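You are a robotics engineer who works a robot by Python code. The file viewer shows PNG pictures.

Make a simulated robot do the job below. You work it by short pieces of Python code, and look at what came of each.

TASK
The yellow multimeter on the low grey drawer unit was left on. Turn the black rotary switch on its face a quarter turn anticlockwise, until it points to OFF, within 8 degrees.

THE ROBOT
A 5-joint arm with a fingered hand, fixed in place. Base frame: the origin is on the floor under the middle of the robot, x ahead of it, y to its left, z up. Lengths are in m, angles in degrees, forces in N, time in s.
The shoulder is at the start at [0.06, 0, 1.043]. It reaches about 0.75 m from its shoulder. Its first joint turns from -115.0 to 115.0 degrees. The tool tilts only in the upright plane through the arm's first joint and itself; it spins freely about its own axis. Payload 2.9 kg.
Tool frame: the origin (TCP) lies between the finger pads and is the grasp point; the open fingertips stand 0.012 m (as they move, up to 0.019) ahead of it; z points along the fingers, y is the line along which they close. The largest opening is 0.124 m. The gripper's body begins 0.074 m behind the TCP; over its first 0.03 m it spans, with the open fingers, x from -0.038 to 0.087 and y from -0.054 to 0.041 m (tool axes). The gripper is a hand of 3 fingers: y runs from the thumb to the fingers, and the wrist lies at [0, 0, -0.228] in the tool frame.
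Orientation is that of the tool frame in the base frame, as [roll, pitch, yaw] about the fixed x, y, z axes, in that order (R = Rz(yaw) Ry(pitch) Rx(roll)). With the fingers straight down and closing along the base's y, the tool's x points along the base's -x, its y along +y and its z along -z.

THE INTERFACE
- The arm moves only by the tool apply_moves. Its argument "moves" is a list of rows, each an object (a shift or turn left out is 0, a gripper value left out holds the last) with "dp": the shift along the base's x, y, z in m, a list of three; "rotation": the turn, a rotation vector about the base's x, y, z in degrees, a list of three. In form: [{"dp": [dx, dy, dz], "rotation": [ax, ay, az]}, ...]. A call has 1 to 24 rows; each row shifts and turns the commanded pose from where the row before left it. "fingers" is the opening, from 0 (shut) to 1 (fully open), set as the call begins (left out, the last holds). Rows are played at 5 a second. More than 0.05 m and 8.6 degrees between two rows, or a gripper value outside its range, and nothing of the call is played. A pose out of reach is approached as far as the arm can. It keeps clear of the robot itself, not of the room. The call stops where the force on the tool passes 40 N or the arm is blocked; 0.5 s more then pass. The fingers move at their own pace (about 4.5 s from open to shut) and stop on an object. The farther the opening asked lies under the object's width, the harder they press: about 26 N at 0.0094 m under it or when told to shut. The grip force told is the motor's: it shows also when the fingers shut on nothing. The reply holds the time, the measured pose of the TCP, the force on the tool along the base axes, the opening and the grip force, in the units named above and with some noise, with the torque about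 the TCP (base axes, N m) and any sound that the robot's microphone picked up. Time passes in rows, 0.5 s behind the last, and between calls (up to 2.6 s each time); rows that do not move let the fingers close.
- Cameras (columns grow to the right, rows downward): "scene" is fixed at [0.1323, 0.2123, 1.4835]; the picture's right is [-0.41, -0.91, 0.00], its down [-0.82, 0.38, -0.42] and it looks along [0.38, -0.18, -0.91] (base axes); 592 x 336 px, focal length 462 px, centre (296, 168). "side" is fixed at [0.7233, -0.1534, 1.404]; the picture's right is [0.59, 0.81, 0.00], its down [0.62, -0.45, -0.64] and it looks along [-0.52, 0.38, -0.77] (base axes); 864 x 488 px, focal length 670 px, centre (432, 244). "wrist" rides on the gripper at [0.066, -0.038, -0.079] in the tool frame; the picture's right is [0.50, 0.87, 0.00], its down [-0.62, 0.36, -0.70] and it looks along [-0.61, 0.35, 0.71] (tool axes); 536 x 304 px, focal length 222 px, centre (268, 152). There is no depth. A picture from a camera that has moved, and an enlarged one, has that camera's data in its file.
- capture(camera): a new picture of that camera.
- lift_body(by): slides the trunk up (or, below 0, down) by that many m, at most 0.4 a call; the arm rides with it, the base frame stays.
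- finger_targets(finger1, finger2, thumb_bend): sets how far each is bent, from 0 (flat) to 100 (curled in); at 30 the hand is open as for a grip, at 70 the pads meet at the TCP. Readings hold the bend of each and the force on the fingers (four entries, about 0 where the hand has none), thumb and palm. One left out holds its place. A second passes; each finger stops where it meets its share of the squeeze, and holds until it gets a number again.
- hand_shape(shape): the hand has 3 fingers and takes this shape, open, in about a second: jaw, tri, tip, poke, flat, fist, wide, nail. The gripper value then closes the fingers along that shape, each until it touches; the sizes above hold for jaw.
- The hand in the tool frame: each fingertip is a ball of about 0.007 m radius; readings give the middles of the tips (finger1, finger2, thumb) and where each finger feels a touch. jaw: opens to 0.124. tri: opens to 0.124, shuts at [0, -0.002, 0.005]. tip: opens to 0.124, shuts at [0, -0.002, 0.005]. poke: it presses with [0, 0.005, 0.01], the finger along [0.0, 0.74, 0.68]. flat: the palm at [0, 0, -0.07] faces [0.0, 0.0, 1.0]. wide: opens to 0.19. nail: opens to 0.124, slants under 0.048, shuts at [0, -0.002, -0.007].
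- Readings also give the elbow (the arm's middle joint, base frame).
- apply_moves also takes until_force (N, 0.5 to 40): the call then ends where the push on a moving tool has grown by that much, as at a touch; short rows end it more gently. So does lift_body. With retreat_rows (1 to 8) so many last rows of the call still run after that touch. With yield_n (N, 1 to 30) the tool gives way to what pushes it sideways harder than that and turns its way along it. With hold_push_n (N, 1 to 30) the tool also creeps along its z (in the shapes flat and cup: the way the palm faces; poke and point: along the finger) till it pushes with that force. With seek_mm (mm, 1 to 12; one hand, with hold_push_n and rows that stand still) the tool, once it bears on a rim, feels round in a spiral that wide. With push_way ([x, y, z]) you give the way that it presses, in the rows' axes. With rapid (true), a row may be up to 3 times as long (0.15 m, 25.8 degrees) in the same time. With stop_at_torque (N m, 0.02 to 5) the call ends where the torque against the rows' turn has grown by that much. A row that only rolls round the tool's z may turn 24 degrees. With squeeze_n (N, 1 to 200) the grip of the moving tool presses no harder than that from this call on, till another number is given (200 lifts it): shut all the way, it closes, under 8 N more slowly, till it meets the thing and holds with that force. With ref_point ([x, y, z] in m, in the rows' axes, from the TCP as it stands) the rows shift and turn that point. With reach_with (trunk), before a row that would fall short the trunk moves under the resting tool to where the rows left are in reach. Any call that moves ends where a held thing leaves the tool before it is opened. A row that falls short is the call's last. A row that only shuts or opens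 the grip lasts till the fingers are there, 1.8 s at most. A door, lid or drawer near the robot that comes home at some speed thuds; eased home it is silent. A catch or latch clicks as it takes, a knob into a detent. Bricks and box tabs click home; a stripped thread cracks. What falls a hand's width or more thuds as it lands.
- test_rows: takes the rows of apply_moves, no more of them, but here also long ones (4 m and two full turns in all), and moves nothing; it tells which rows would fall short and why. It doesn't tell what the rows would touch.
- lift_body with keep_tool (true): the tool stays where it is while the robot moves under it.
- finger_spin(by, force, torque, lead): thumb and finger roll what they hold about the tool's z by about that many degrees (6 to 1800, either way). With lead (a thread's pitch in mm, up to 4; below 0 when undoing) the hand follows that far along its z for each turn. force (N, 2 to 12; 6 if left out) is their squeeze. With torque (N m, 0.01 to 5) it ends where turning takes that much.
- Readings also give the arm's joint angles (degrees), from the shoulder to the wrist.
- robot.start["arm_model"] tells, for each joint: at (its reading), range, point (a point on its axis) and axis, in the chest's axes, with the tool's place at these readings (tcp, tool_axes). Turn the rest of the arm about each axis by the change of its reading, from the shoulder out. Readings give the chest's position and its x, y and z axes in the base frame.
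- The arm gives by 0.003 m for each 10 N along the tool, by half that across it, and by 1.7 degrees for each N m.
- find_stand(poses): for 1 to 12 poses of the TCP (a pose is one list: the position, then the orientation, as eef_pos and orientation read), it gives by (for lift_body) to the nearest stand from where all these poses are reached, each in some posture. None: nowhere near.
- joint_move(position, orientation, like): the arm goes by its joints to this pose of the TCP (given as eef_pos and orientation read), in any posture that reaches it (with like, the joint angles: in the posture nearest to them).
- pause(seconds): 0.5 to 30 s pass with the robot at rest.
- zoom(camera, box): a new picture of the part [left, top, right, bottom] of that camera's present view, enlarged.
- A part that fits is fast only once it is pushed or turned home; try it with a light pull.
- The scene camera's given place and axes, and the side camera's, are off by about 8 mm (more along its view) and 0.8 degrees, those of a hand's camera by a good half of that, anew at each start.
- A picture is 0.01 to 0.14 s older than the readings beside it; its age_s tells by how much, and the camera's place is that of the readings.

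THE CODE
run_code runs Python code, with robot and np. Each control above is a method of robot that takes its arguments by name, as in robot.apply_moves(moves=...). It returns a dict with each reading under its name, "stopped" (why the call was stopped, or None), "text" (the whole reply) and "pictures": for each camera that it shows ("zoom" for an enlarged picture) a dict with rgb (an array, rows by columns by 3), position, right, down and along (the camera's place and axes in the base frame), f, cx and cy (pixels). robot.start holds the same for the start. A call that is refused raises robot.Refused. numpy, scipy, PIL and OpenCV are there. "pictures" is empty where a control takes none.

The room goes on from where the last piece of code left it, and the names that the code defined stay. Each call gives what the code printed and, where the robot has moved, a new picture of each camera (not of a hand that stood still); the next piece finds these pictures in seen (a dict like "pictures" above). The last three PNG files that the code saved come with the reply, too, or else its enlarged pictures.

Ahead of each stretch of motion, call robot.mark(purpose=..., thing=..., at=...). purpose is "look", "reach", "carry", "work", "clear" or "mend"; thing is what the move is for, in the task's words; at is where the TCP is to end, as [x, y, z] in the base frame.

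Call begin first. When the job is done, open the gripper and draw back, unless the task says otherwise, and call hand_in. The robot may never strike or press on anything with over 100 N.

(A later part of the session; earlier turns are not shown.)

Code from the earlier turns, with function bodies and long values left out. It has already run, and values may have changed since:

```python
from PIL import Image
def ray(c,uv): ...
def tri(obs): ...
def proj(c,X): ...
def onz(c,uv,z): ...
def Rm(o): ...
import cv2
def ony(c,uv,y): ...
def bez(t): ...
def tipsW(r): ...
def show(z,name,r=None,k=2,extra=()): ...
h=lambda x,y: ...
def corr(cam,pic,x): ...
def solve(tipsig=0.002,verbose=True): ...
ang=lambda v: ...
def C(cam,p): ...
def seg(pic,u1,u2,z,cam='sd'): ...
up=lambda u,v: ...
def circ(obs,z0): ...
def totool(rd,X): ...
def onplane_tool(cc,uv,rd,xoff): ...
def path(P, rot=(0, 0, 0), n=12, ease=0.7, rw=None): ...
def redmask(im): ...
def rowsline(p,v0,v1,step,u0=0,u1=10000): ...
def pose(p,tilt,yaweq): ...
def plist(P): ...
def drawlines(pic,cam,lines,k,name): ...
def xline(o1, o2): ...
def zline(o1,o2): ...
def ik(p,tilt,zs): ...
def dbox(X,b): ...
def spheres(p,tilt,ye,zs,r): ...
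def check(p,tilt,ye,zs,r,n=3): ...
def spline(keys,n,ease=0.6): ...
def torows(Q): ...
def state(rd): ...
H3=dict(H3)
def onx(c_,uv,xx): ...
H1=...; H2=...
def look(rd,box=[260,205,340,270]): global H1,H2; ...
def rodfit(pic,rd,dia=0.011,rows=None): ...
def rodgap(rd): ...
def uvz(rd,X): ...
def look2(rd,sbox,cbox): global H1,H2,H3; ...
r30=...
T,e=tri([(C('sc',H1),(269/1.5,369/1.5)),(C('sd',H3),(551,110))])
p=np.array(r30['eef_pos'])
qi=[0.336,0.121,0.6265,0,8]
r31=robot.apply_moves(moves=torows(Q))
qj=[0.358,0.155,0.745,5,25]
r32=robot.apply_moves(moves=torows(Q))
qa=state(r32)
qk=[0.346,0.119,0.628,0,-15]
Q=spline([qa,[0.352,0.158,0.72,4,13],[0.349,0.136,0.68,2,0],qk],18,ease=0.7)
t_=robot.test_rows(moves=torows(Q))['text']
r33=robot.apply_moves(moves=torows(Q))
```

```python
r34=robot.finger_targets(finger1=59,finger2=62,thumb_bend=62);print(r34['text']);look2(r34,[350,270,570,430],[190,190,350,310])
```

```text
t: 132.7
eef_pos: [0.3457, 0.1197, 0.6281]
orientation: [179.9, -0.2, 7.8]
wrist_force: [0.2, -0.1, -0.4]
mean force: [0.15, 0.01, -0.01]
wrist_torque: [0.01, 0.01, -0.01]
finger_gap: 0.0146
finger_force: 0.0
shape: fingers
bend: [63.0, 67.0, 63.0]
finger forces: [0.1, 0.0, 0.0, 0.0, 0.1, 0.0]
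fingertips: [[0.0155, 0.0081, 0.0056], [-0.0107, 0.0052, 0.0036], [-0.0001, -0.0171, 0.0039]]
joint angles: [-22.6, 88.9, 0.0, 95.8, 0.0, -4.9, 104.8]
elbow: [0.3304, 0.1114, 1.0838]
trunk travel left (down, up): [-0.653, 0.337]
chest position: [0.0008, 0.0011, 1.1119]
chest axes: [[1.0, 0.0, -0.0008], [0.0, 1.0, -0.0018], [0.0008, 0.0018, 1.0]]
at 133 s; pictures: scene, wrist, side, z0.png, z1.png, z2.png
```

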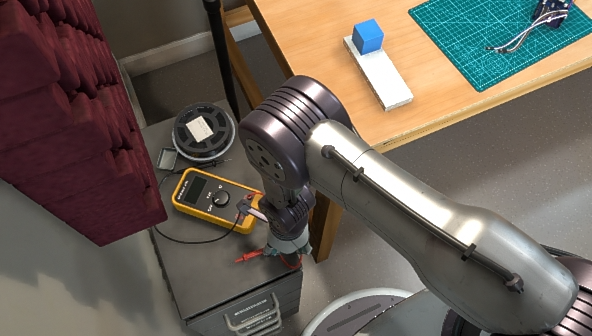

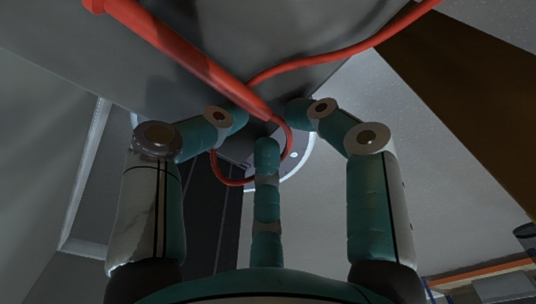

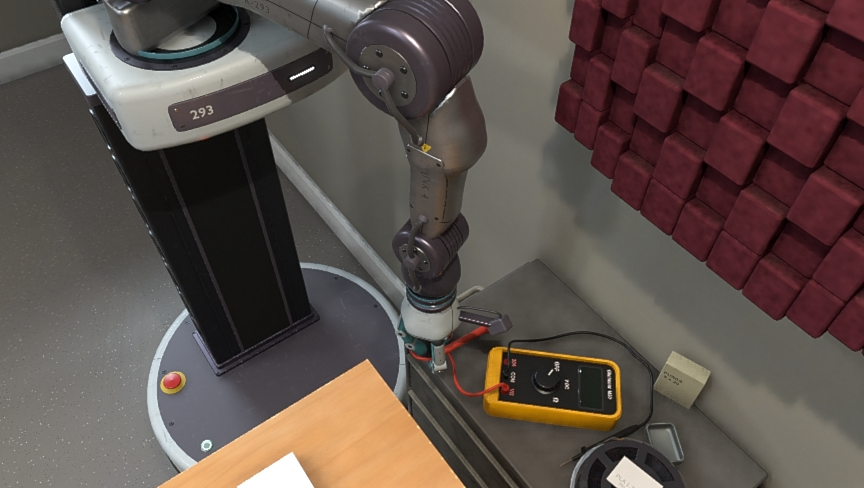

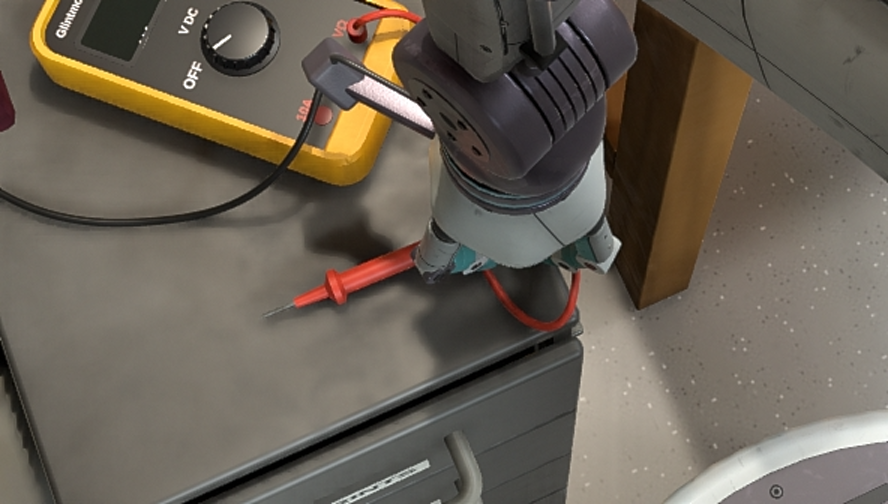

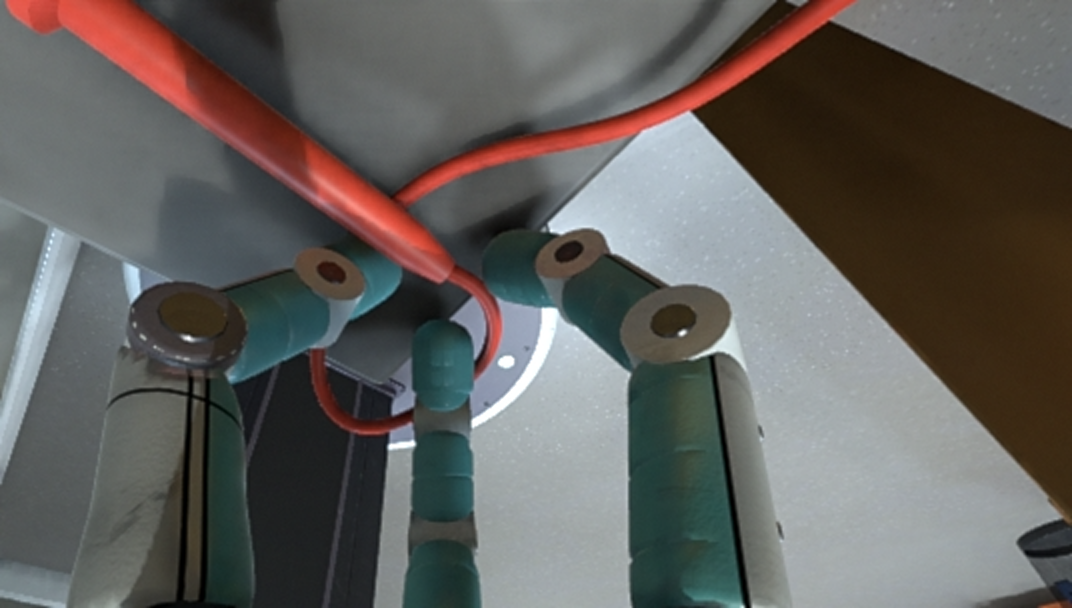

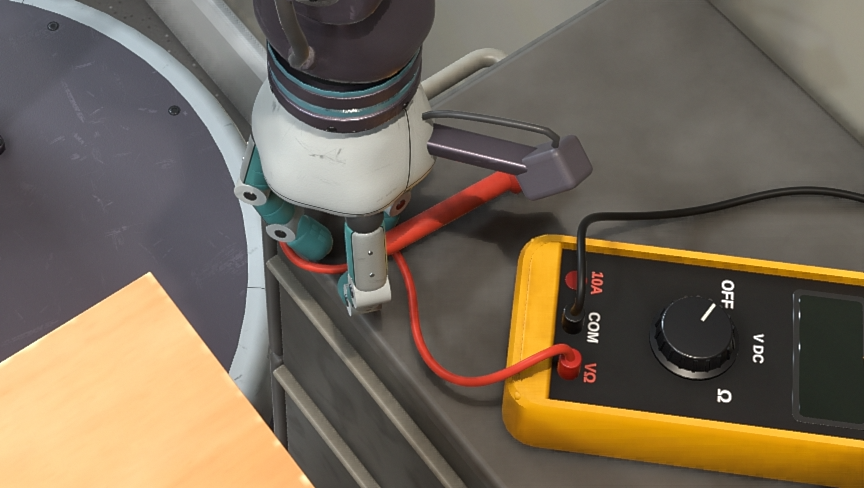

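```python
robot.mark(purpose='clear',thing='red test probe',at=[0.346,0.12,0.69])
r35=robot.apply_moves(moves=[{'dp':[0,0,k]} for k in (.002,.003,.004,.006,.008,.011,.013,.011,.006)]);print(r35['text'])
look2(r35,[370,280,720,488],[150,100,330,300])
```

```text
t: 133.8
eef_pos: [0.3461, 0.1189, 0.6343]
orientation: [179.9, -0.2, 7.8]
wrist_force: [-0.2, 0.2, 0.5]
wrist_torque: [0.02, 0.02, 0.02]
finger_gap: 0.0215
finger_force: 0.0
shape: fingers
bend: [59.0, 62.0, 63.0]
finger forces: [0.0, 0.0, 0.0, 0.1, 0.0, 0.0]
fingertips: [[0.0203, 0.0122, 0.0047], [-0.0161, 0.0089, 0.0053], [-0.0003, -0.0191, 0.0046]]
joint angles: [-22.5, 87.6, 0.0, 97.3, 0.0, -5.0, 104.8]
elbow: [0.3328, 0.1115, 1.0918]
joints allow a turn about the tool's z of: [60.0, -270.0]
trunk travel left (down, up): [-0.653, 0.337]
chest position: [0.0008, 0.0011, 1.1119]
chest axes: [[1.0, 0.0, -0.0008], [0.0, 1.0, -0.0018], [0.0008, 0.0018, 1.0]]
stopped in row 3: the held thing left the tool; the commanded pose is now the measured one
at 134 s; pictures: scene, wrist, side, z0.png, z1.png, z2.png
```

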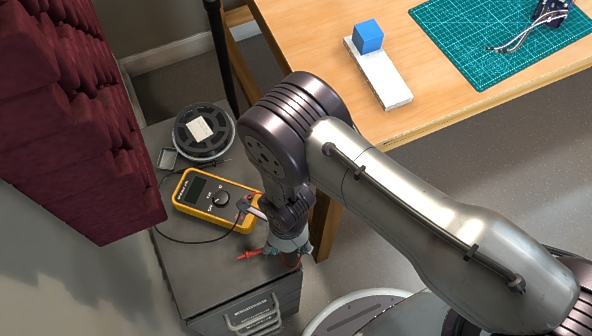

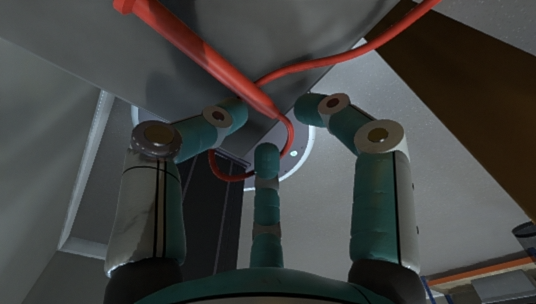

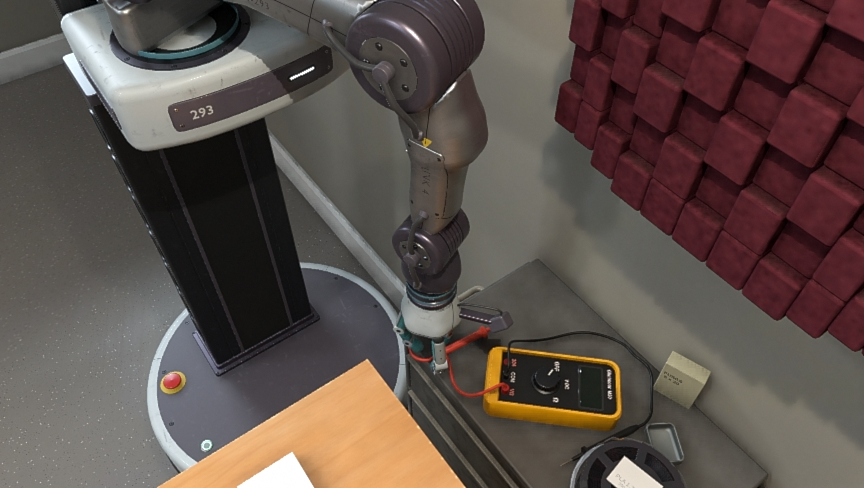

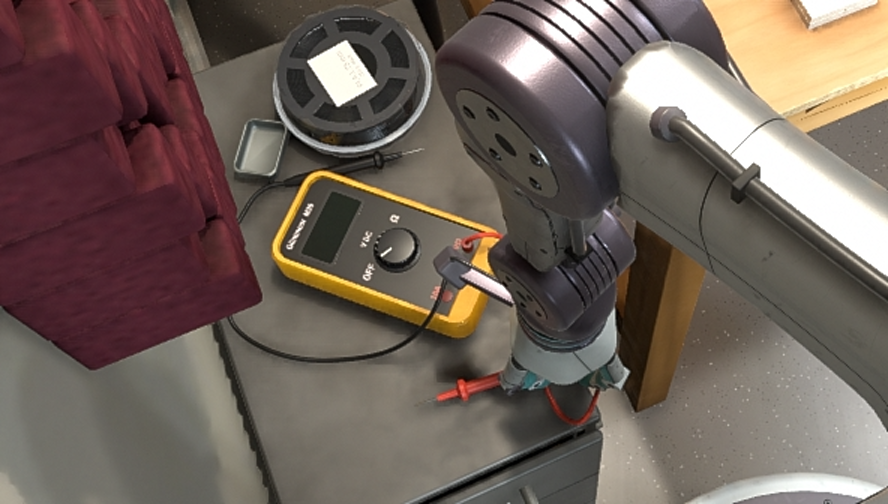

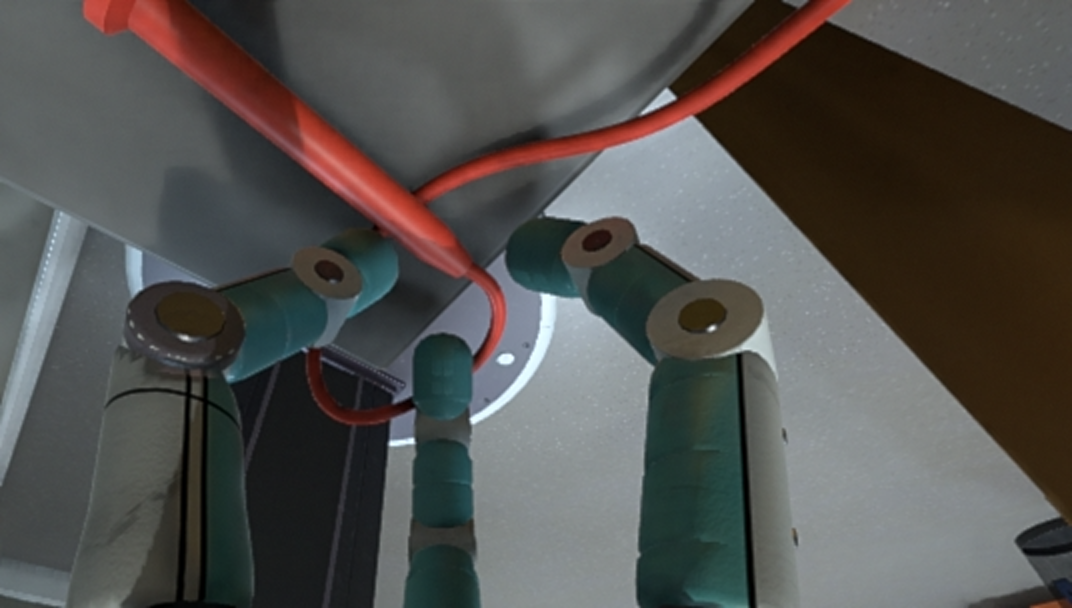

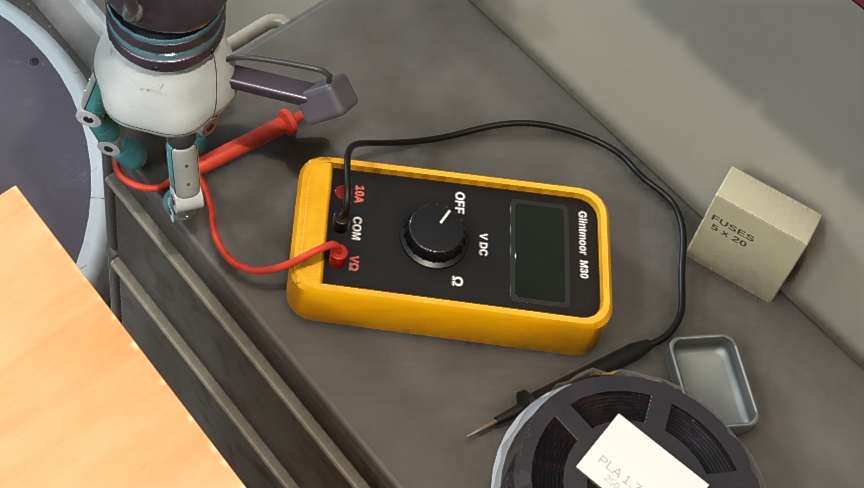

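```python
r36=robot.apply_moves(moves=[{'dp':[0,0,k]} for k in (.003,.005,.008,.011,.013,.011,.006)]);print(r36['text'])
look2(r36,[370,280,720,488],[150,100,330,300])
```

```text
t: 135.5
eef_pos: [0.3466, 0.1207, 0.6906]
orientation: [-180.0, -0.2, 7.8]
wrist_force: [0.4, 0.3, -1.2]
wrist_torque: [-0.04, -0.02, 0.01]
finger_gap: 0.0215
finger_force: 0.0
shape: fingers
bend: [59.0, 62.0, 63.0]
finger forces: [0.1, 0.1, 0.0, 0.1, 0.0, 0.1]
fingertips: [[0.0203, 0.0122, 0.0047], [-0.0161, 0.0089, 0.0053], [-0.0003, -0.0191, 0.0046]]
joint angles: [-22.6, 76.7, 0.0, 107.8, 0.0, -4.6, 104.9]
elbow: [0.3329, 0.1136, 1.1478]
joints allow a turn about the tool's z of: [60.0, -270.0]
trunk travel left (down, up): [-0.653, 0.337]
chest position: [0.0007, 0.0011, 1.1119]
chest axes: [[1.0, 0.0, -0.0007], [0.0, 1.0, -0.0018], [0.0007, 0.0018, 1.0]]
at 136 s; pictures: scene, wrist, side, z0.png, z1.png, z2.png
```

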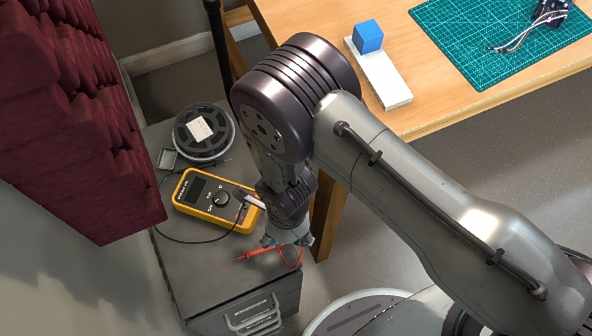

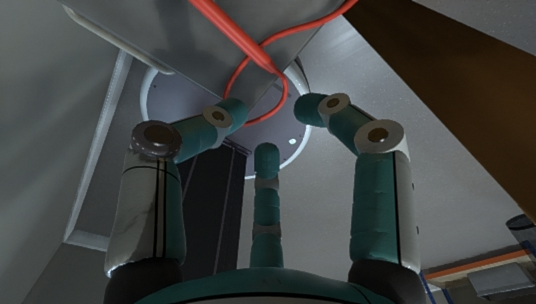

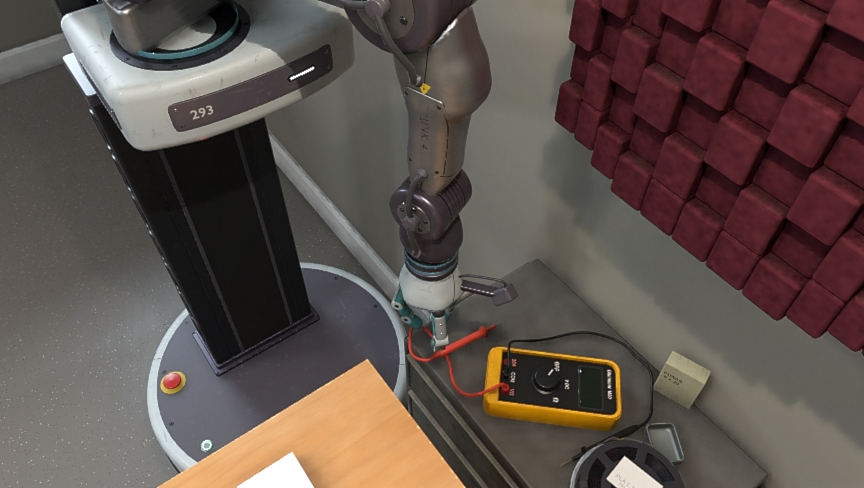

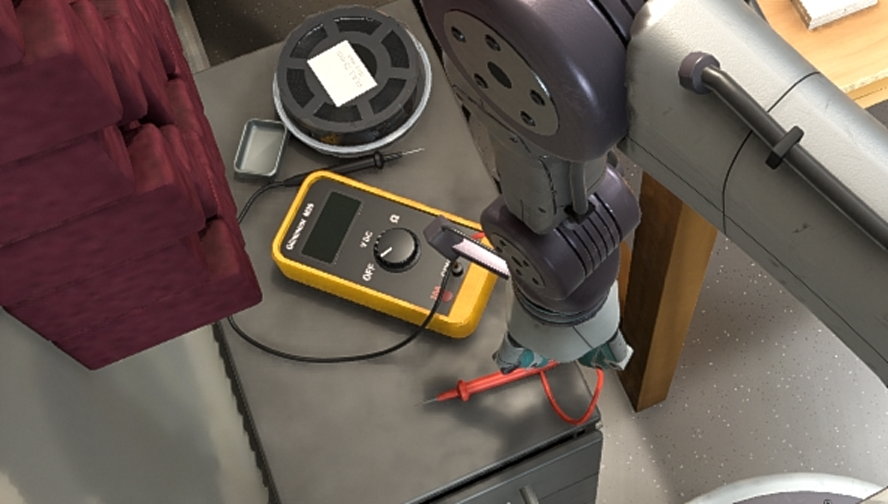

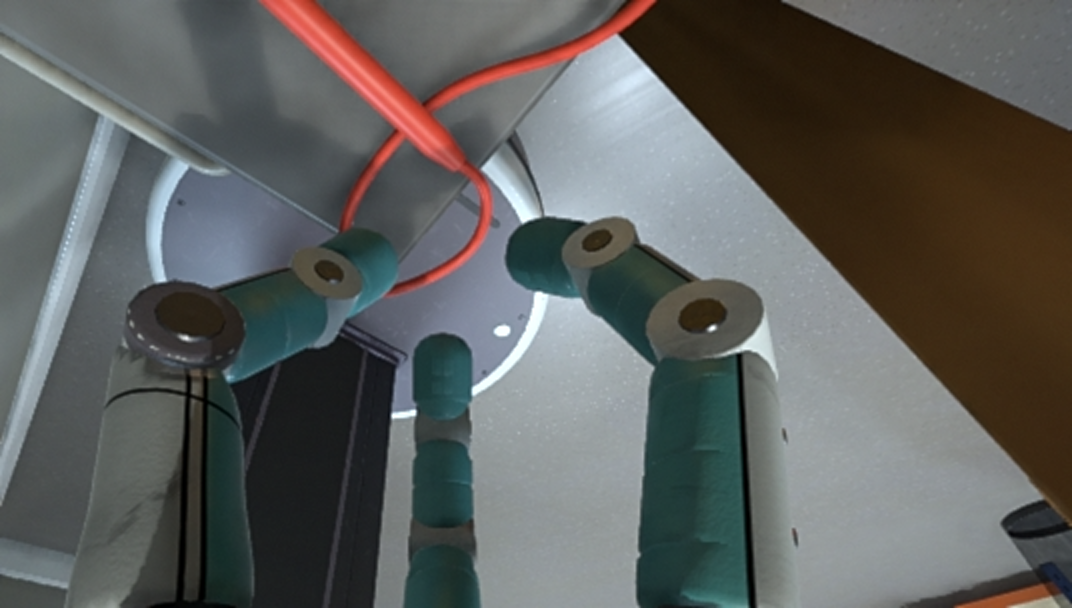

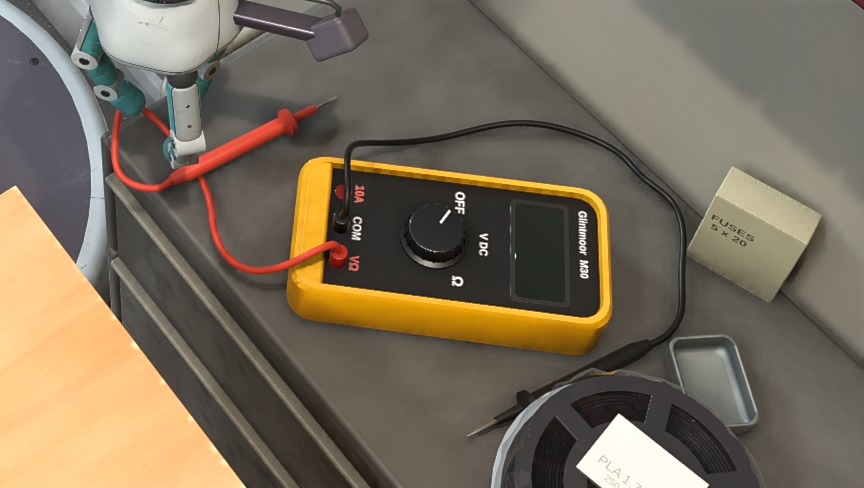

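```python
T,e=tri([(C('sc',H1),(422/1.5,403/1.5)),(C('sd',H3),(337,97))]);Rr,e2=tri([(C('wr',H2),h(461,165)),(C('sd',H3),(171,181))])
print(T,e,Rr,e2,(T+Rr)/2,ang(T-Rr),np.linalg.norm(T-Rr),np.linalg.norm((T+Rr)/2-[0.3241,0.1708,0.6155]))
J1=robot.zoom(camera='scene',box=[145,125,255,200])['pictures']['zoom']
J2=robot.zoom(camera='side',box=[540,380,720,488])['pictures']['zoom']
show(J1,'z0.png');show(J2,'z1.png',k=1.3)
# top-down view of the unit top from the scene and side cameras
def ortho(cc,z,xr=(0.42,0.72),yr=(0.08,0.37),res=0.0005):
    xs=np.arange(*xr,res);ys=np.arange(yr[1],yr[0],-res);X,Y=np.meshgrid(xs,ys)
    Vv=np.stack([X,Y,np.full_like(X,z)],-1)-cc['position'];d=Vv@cc['along']
    im=cv2.remap(cc['rgb'],(cc['cx']+cc['f']*(Vv@cc['right'])/d).astype('f4'),(cc['cy']+cc['f']*(Vv@cc['down'])/d).astype('f4'),cv2.INTER_LINEAR)
    for gx in np.arange(0.45,0.72,0.05):
        for gy in np.arange(0.1,0.37,0.05): cv2.drawMarker(im,(int((gx-xr[0])/res),int((yr[1]-gy)/res)),(0,255,255),cv2.MARKER_CROSS,7)
    return im
Image.fromarray(np.hstack([ortho(C('sc',H1),0.615),ortho(C('sd',H3),0.615)])).save('z2.png')
```

```text
[0.3656 0.2296 0.6176] [0.001, 0.001] [0.3521 0.1175 0.6181] [0.0022, 0.0022] [0.3589 0.1736 0.6178] 83.14165701729259 0.11291112064294116 0.03495701881312168
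at 136 s; pictures: z0.png, z1.png, z2.png
```

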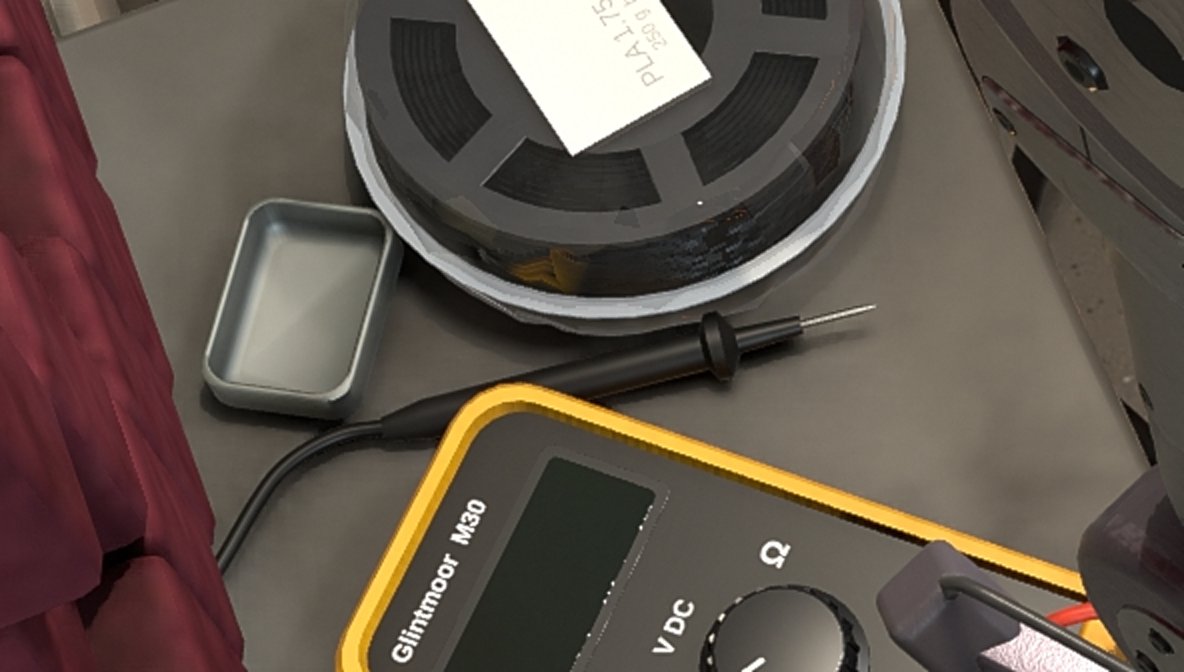

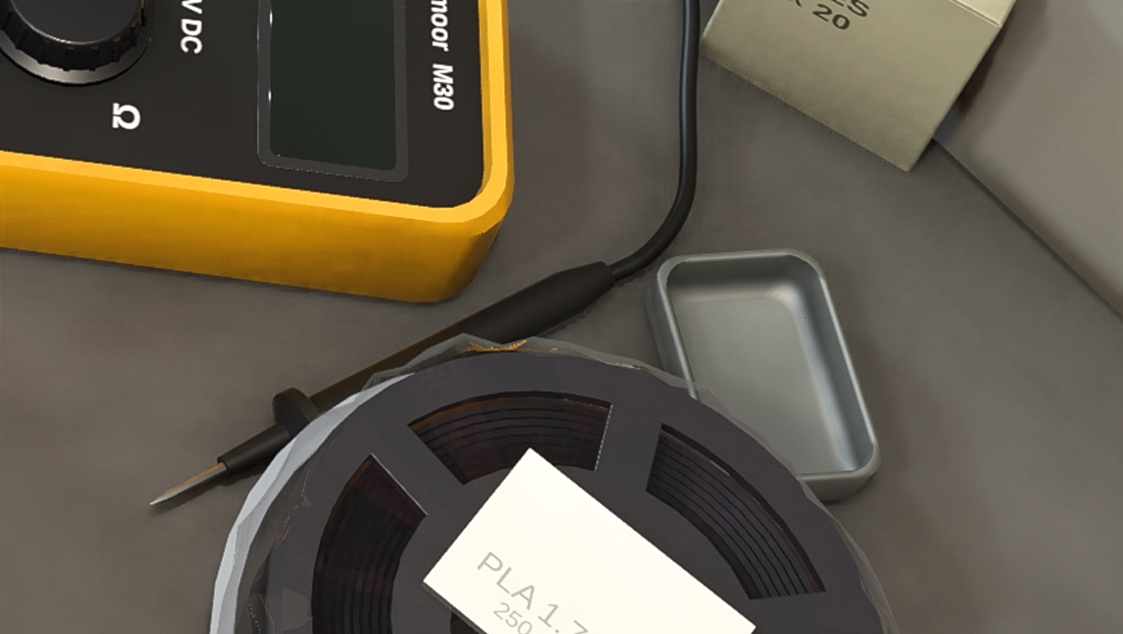

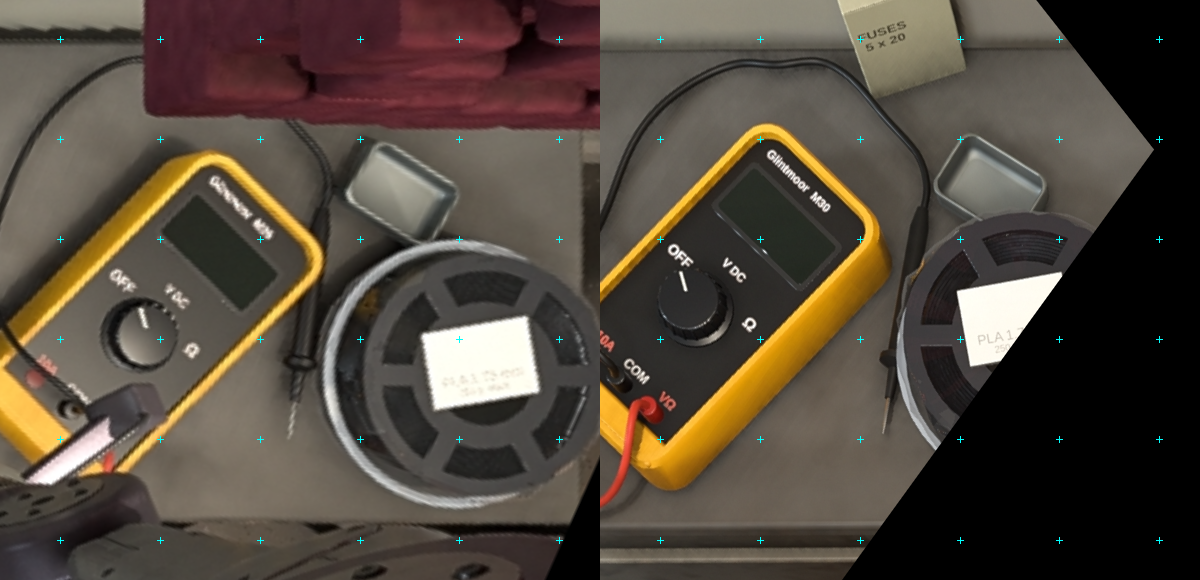

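```python
TH=np.array([0,-0.0695,0.007])
def fortip(tip,tilt=38,ye=90):
    p=np.array(tip,float)
    for i in range(5): p=np.array(tip)-pose(p,tilt,ye)[1].apply(TH)
    return [*p,tilt,ye]
ql=fortip([0.561,0.198,0.652]);print(ql)
robot.mark(purpose='mend',thing='black test probe, back beside the multimeter',at=list(map(float,fortip([0.567,0.198,0.629])[:3])))
rb=robot.lift_body(by=-0.07,keep_tool=True);zs=rb['chest position'][2];qa=state(rb);print(qa,zs,rb['stopped'])
Q=spline([qa,[0.42,0.145,0.735,8,15],[0.53,0.187,0.752,26,62],fortip([0.556,0.196,0.692]),ql],24,ease=0.6)
t_=robot.test_rows(moves=torows(Q))['text'];m_=min((check(q[:3],q[3],q[4],zs,0.069,1)[1][0] for q in Q),key=lambda t:t[1]);print(t_[:200],m_,max(np.linalg.norm(r['rotation']) for r in torows(Q)))
print([round(min(X[2]-ra for nm,X,ra in spheres(q[:3],q[3],q[4],zs,0.069)[0]),3) for q in Q])
if t_.startswith('every row') and m_[1]>0.015:
    r37=robot.apply_moves(moves=torows(Q),fingers=1.0);print(r37['text']);print(tipsW(r37))
    def look3(rd):
        global H1,H2,H3
        H1=robot.zoom(camera='scene',box=[165,125,275,200])['pictures']['zoom']
        H3=robot.zoom(camera='side',box=[480,370,680,488])['pictures']['zoom']
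        H2=robot.zoom(camera='wrist',box=[20,0,260,140])['pictures']['zoom']
        show(C('sc',H1),'z0.png',rd,k=1.5);show(C('wr',H2),'z1.png',rd);show(C('sd',H3),'z2.png',rd,k=1)
    look3(r37)
```

```text
[np.float64(0.60792537082148), np.float64(0.21654535613303996), np.float64(0.7003045478103803), 38, 90]
[np.float64(0.3472), np.float64(0.12), np.float64(0.6919), np.float64(0.16762276614690352), np.float64(-14.876396047363727)] 1.0414 None
every row is in reach
fingertips at the last pose, as now bent (base frame): [[0.612, 0.24, 0.703], [0.623, 0.205, 0.701], [0.596, 0.212, 0.684]] ('f3-unit', 0.037) 7.909046881250244
[np.float64(0.678), np.float64(0.681), np.float64(0.686), np.float64(0.692), np.float64(0.698), np.float64(0.704), np.float64(0.709), np.float64(0.714), np.float64(0.716), np.float64(0.719), np.float64(0.722), np.float64(0.721), np.float64(0.72), np.float64(0.718), np.float64(0.715), np.float64(0.712), np.float64(0.707), np.float64(0.702), np.float64(0.696), np.float64(0.691), np.float64(0.687), np.float64(0.682), np.float64(0.67), np.float64(0.656), np.float64(0.645)]
t: 142.6
eef_pos: [0.607, 0.2163, 0.6986]
orientation: [142.2, 0.1, 111.4]
wrist_force: [-0.1, -0.4, 0.0]
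wrist_torque: [0.02, 0.0, 0.0]
finger_gap: 0.1225
finger_force: 0.0
shape: jaw
bend: [30.0, 30.0, 31.0]
finger forces: [0.0, 0.1, 0.0, 0.0, 0.0, 0.1]
fingertips: [[0.0585, 0.0344, 0.005], [-0.059, 0.0336, 0.005], [0.0001, -0.069, 0.0055]]
joint angles: [-21.5, 81.6, 0.0, 65.5, 0.0, -5.1, 0.0]
elbow: [0.3335, 0.1103, 1.0522]
joints allow a turn about the tool's z of: [170.0, -170.0]
trunk travel left (down, up): [-0.583, 0.407]
chest position: [0.0009, 0.0017, 1.0415]
chest axes: [[1.0, 0.0, -0.0012], [0.0, 1.0, -0.0019], [0.0012, 0.0019, 1.0]]
[array([0.6138, 0.2818, 0.7156]), array([0.6561, 0.1722, 0.7153]), array([0.5594, 0.1977, 0.652 ])]
at 143 s; pictures: scene, wrist, side, z0.png, z1.png, z2.png
```

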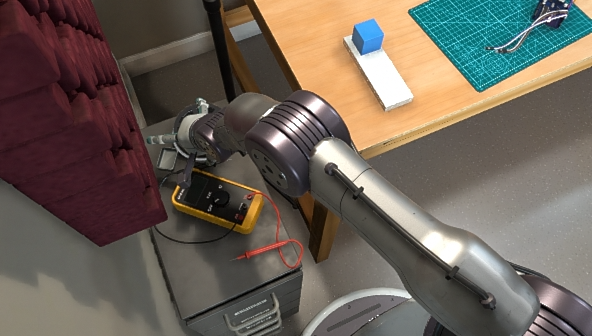

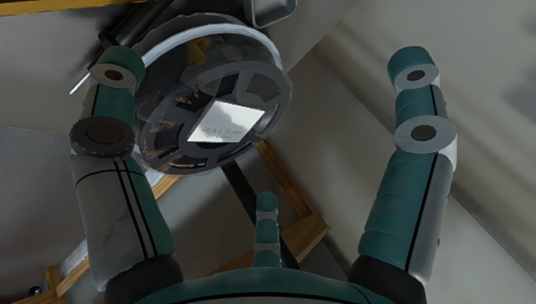

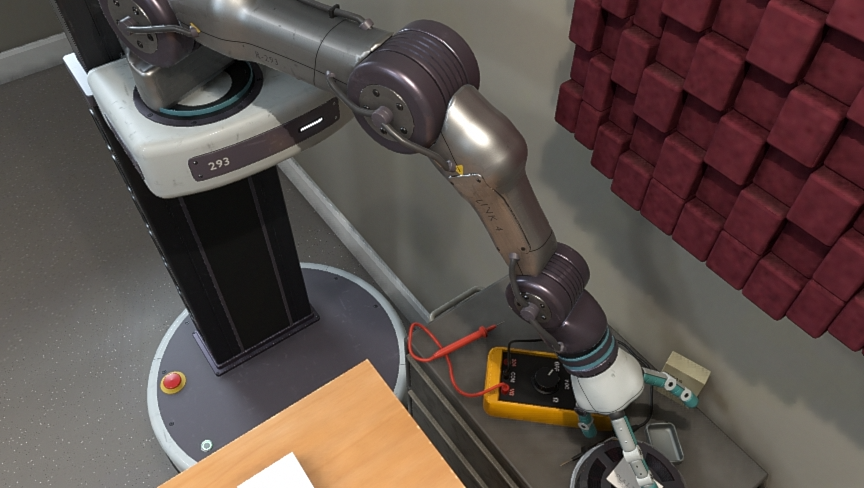

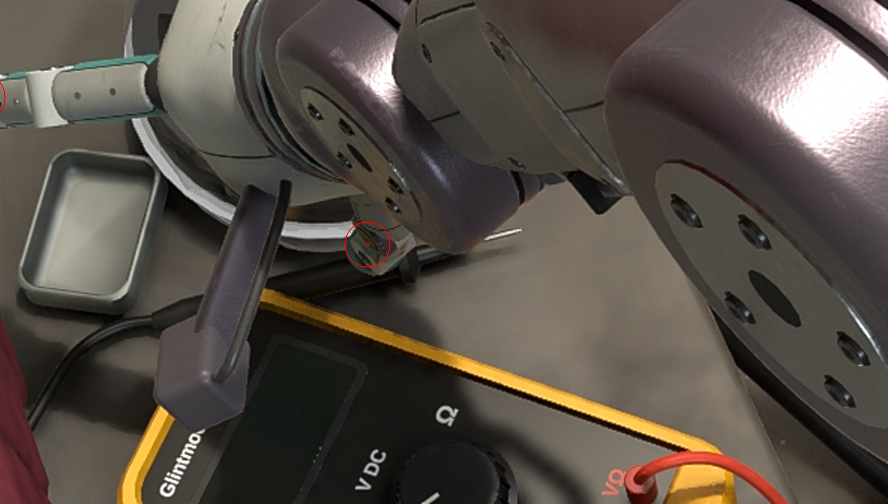

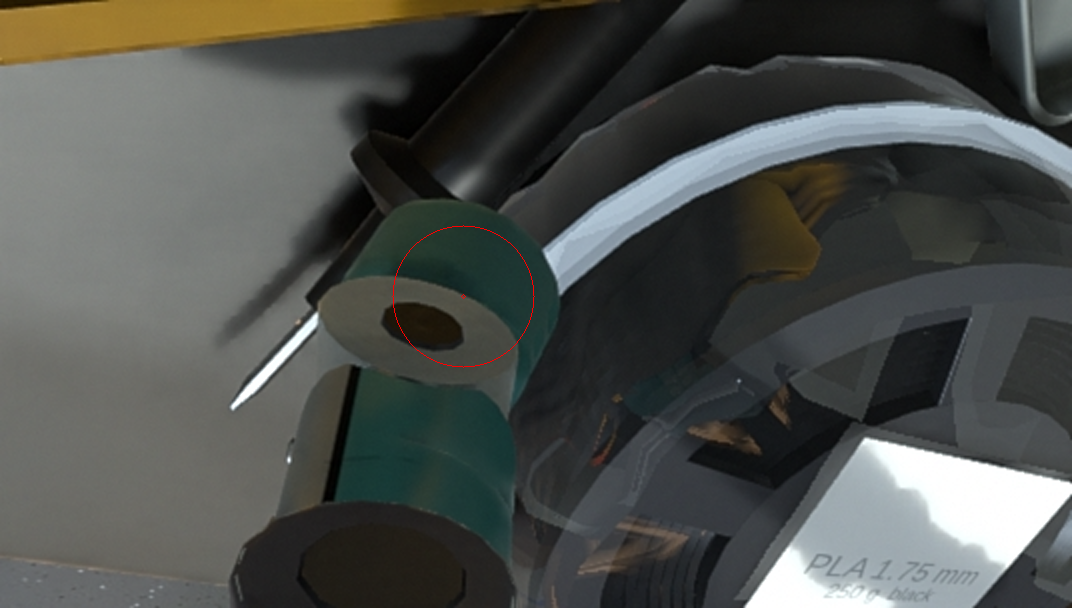

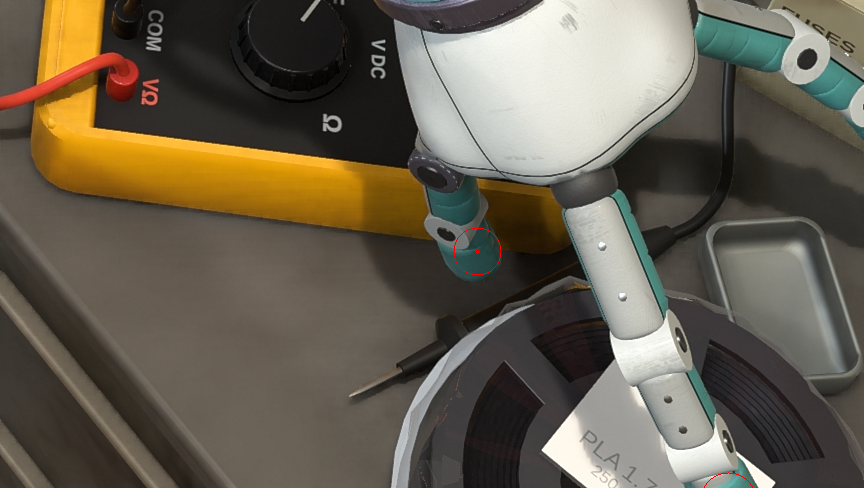

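```python
def thumbW(rd): return np.array(rd['eef_pos'])+Rm(rd['orientation'])@(np.array(rd['fingertips'][2])+[0,0,0.0016])
print(thumbW(r37),tri([(C('wr',H2),h(232,408)),(C('sd',H3),(349,398))]),tri([(C('wr',H2),h(470,285)),(C('sd',H3),(472,253))]))
qm=fortip([0.568,0.2015,0.626])
Q=spline([ql,fortip([0.565,0.201,0.638]),qm],6,ease=0.5)
r38=robot.apply_moves(moves=torows(Q),until_force=2);print(r38['text']);print(thumbW(r38));look3(r38)
```

```text
[0.5603 0.198  0.6507] (array([0.563 , 0.1519, 0.6188]), [0.0004, 0.0004]) (array([0.5593, 0.1976, 0.6503]), [0.0011, 0.0011])
t: 144.5
eef_pos: [0.6129, 0.2197, 0.6757]
orientation: [142.2, 0.0, 111.6]
wrist_force: [-0.7, 0.4, -0.4]
wrist_torque: [0.01, 0.04, -0.02]
finger_gap: 0.1225
finger_force: 0.0
shape: jaw
bend: [30.0, 30.0, 31.0]
finger forces: [0.0, 0.0, 0.0, 0.1, 0.4, 0.0]
fingertips: [[0.0585, 0.0344, 0.005], [-0.059, 0.0336, 0.005], [0.0001, -0.069, 0.0055]]
touch: [-, -, [-0.0041, -0.0749, 0.0106]]
joint angles: [-21.6, 87.3, 0.0, 56.9, 0.0, -2.1, 0.1]
elbow: [0.3347, 0.108, 1.0232]
joints allow a turn about the tool's z of: [170.0, -170.0]
trunk travel left (down, up): [-0.582, 0.408]
chest position: [0.0009, 0.0017, 1.0415]
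chest axes: [[1.0, 0.0, -0.0011], [0.0, 1.0, -0.0019], [0.0011, 0.0019, 1.0]]
stopped in row 6: the force on the tool changed by as much as was asked; the commanded pose now lies on the row's line, as far along as the tool got
[0.5662 0.2013 0.6278]
at 144 s; pictures: scene, wrist, side, z0.png, z1.png, z2.png
```

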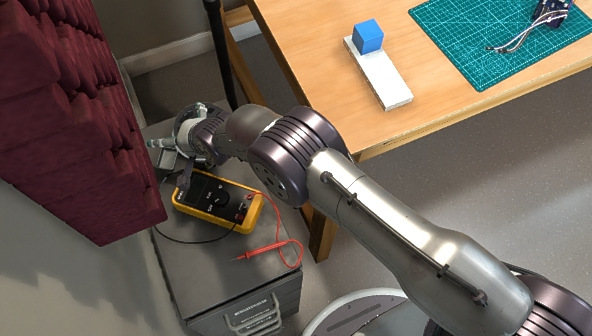

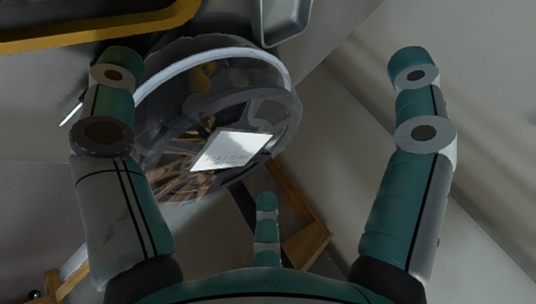

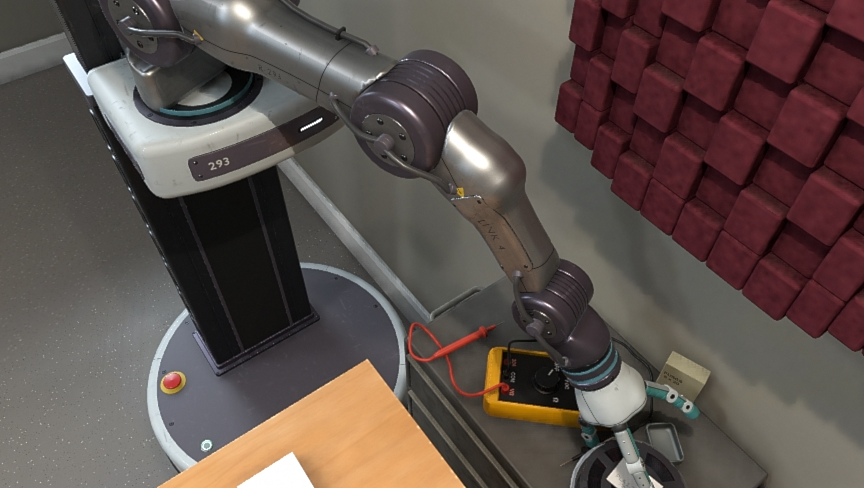

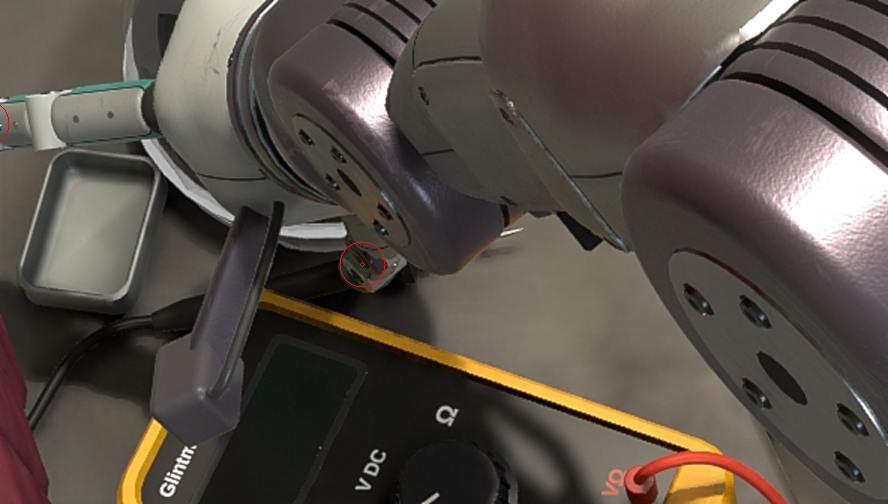

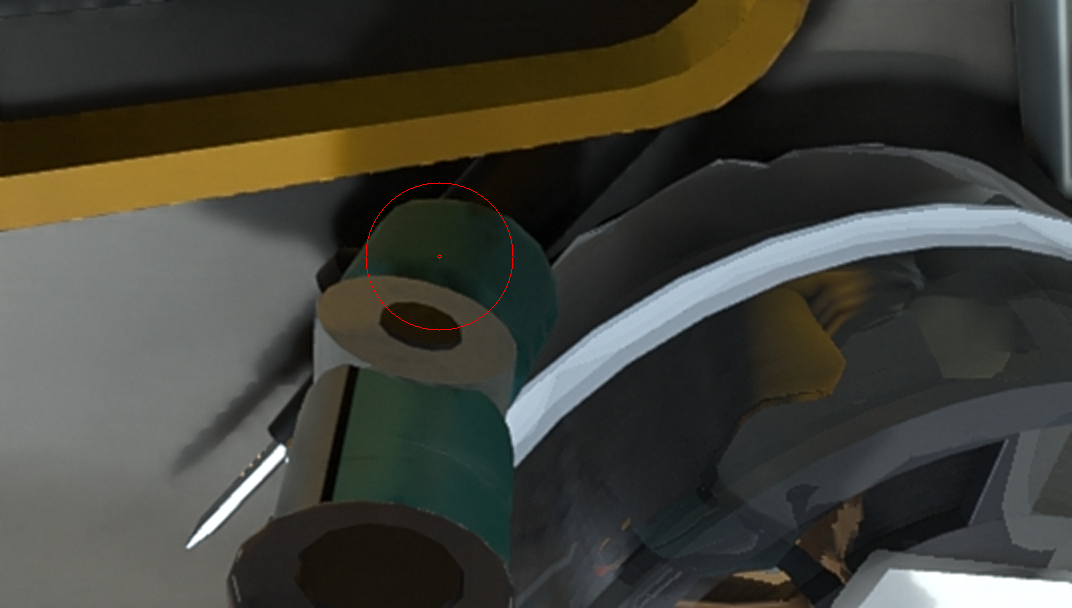

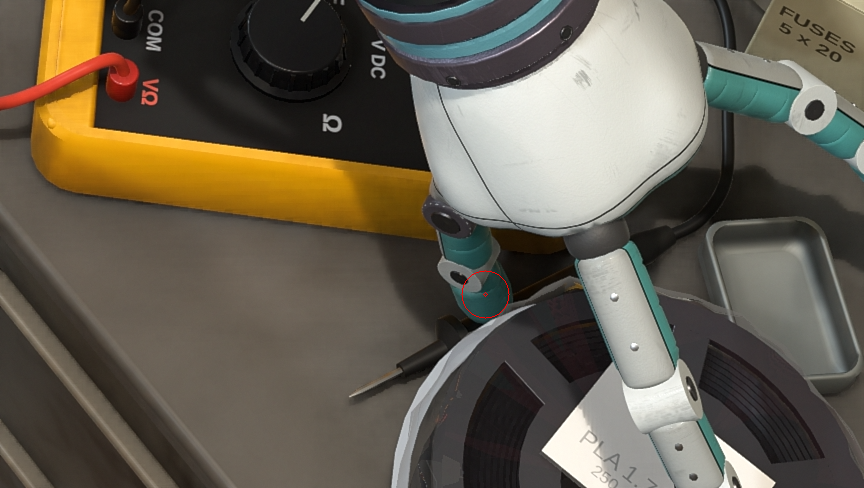

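```python
t0=np.array([0.5672,0.2014,0.6282])
t1=t0+[-0.0025,-0.022,-0.0006]
Q=spline([fortip(t0),fortip(t0+[0.0003,-0.003,-0.0006]),fortip(t1)],7,ease=0.5)
r39=robot.apply_moves(moves=torows(Q),until_force=6);print(r39['text']);print(thumbW(r39));look3(r39)
```

```text
t: 146.4
eef_pos: [0.6121, 0.1987, 0.6765]
orientation: [142.1, -0.1, 109.4]
wrist_force: [-0.6, -0.2, 0.0]
wrist_torque: [0.0, 0.03, -0.02]
finger_gap: 0.1229
finger_force: 0.1
shape: jaw
bend: [30.0, 30.0, 30.0]
finger forces: [0.1, 0.0, 0.0, 0.0, 0.2, 0.0]
fingertips: [[0.0585, 0.0344, 0.005], [-0.059, 0.0336, 0.005], [0.0001, -0.069, 0.0055]]
joint angles: [-19.6, 85.8, 0.0, 61.8, 0.0, -5.6, 0.3]
elbow: [0.3385, 0.1012, 1.0282]
joints allow a turn about the tool's z of: [170.0, -170.0]
trunk travel left (down, up): [-0.582, 0.408]
chest position: [0.001, 0.0013, 1.0399]
chest axes: [[1.0, 0.0, -0.0012], [0.0, 1.0, -0.0019], [0.0012, 0.0019, 1.0]]
[0.5648 0.1822 0.6285]
at 146 s; pictures: scene, wrist, side, z0.png, z1.png, z2.png
```

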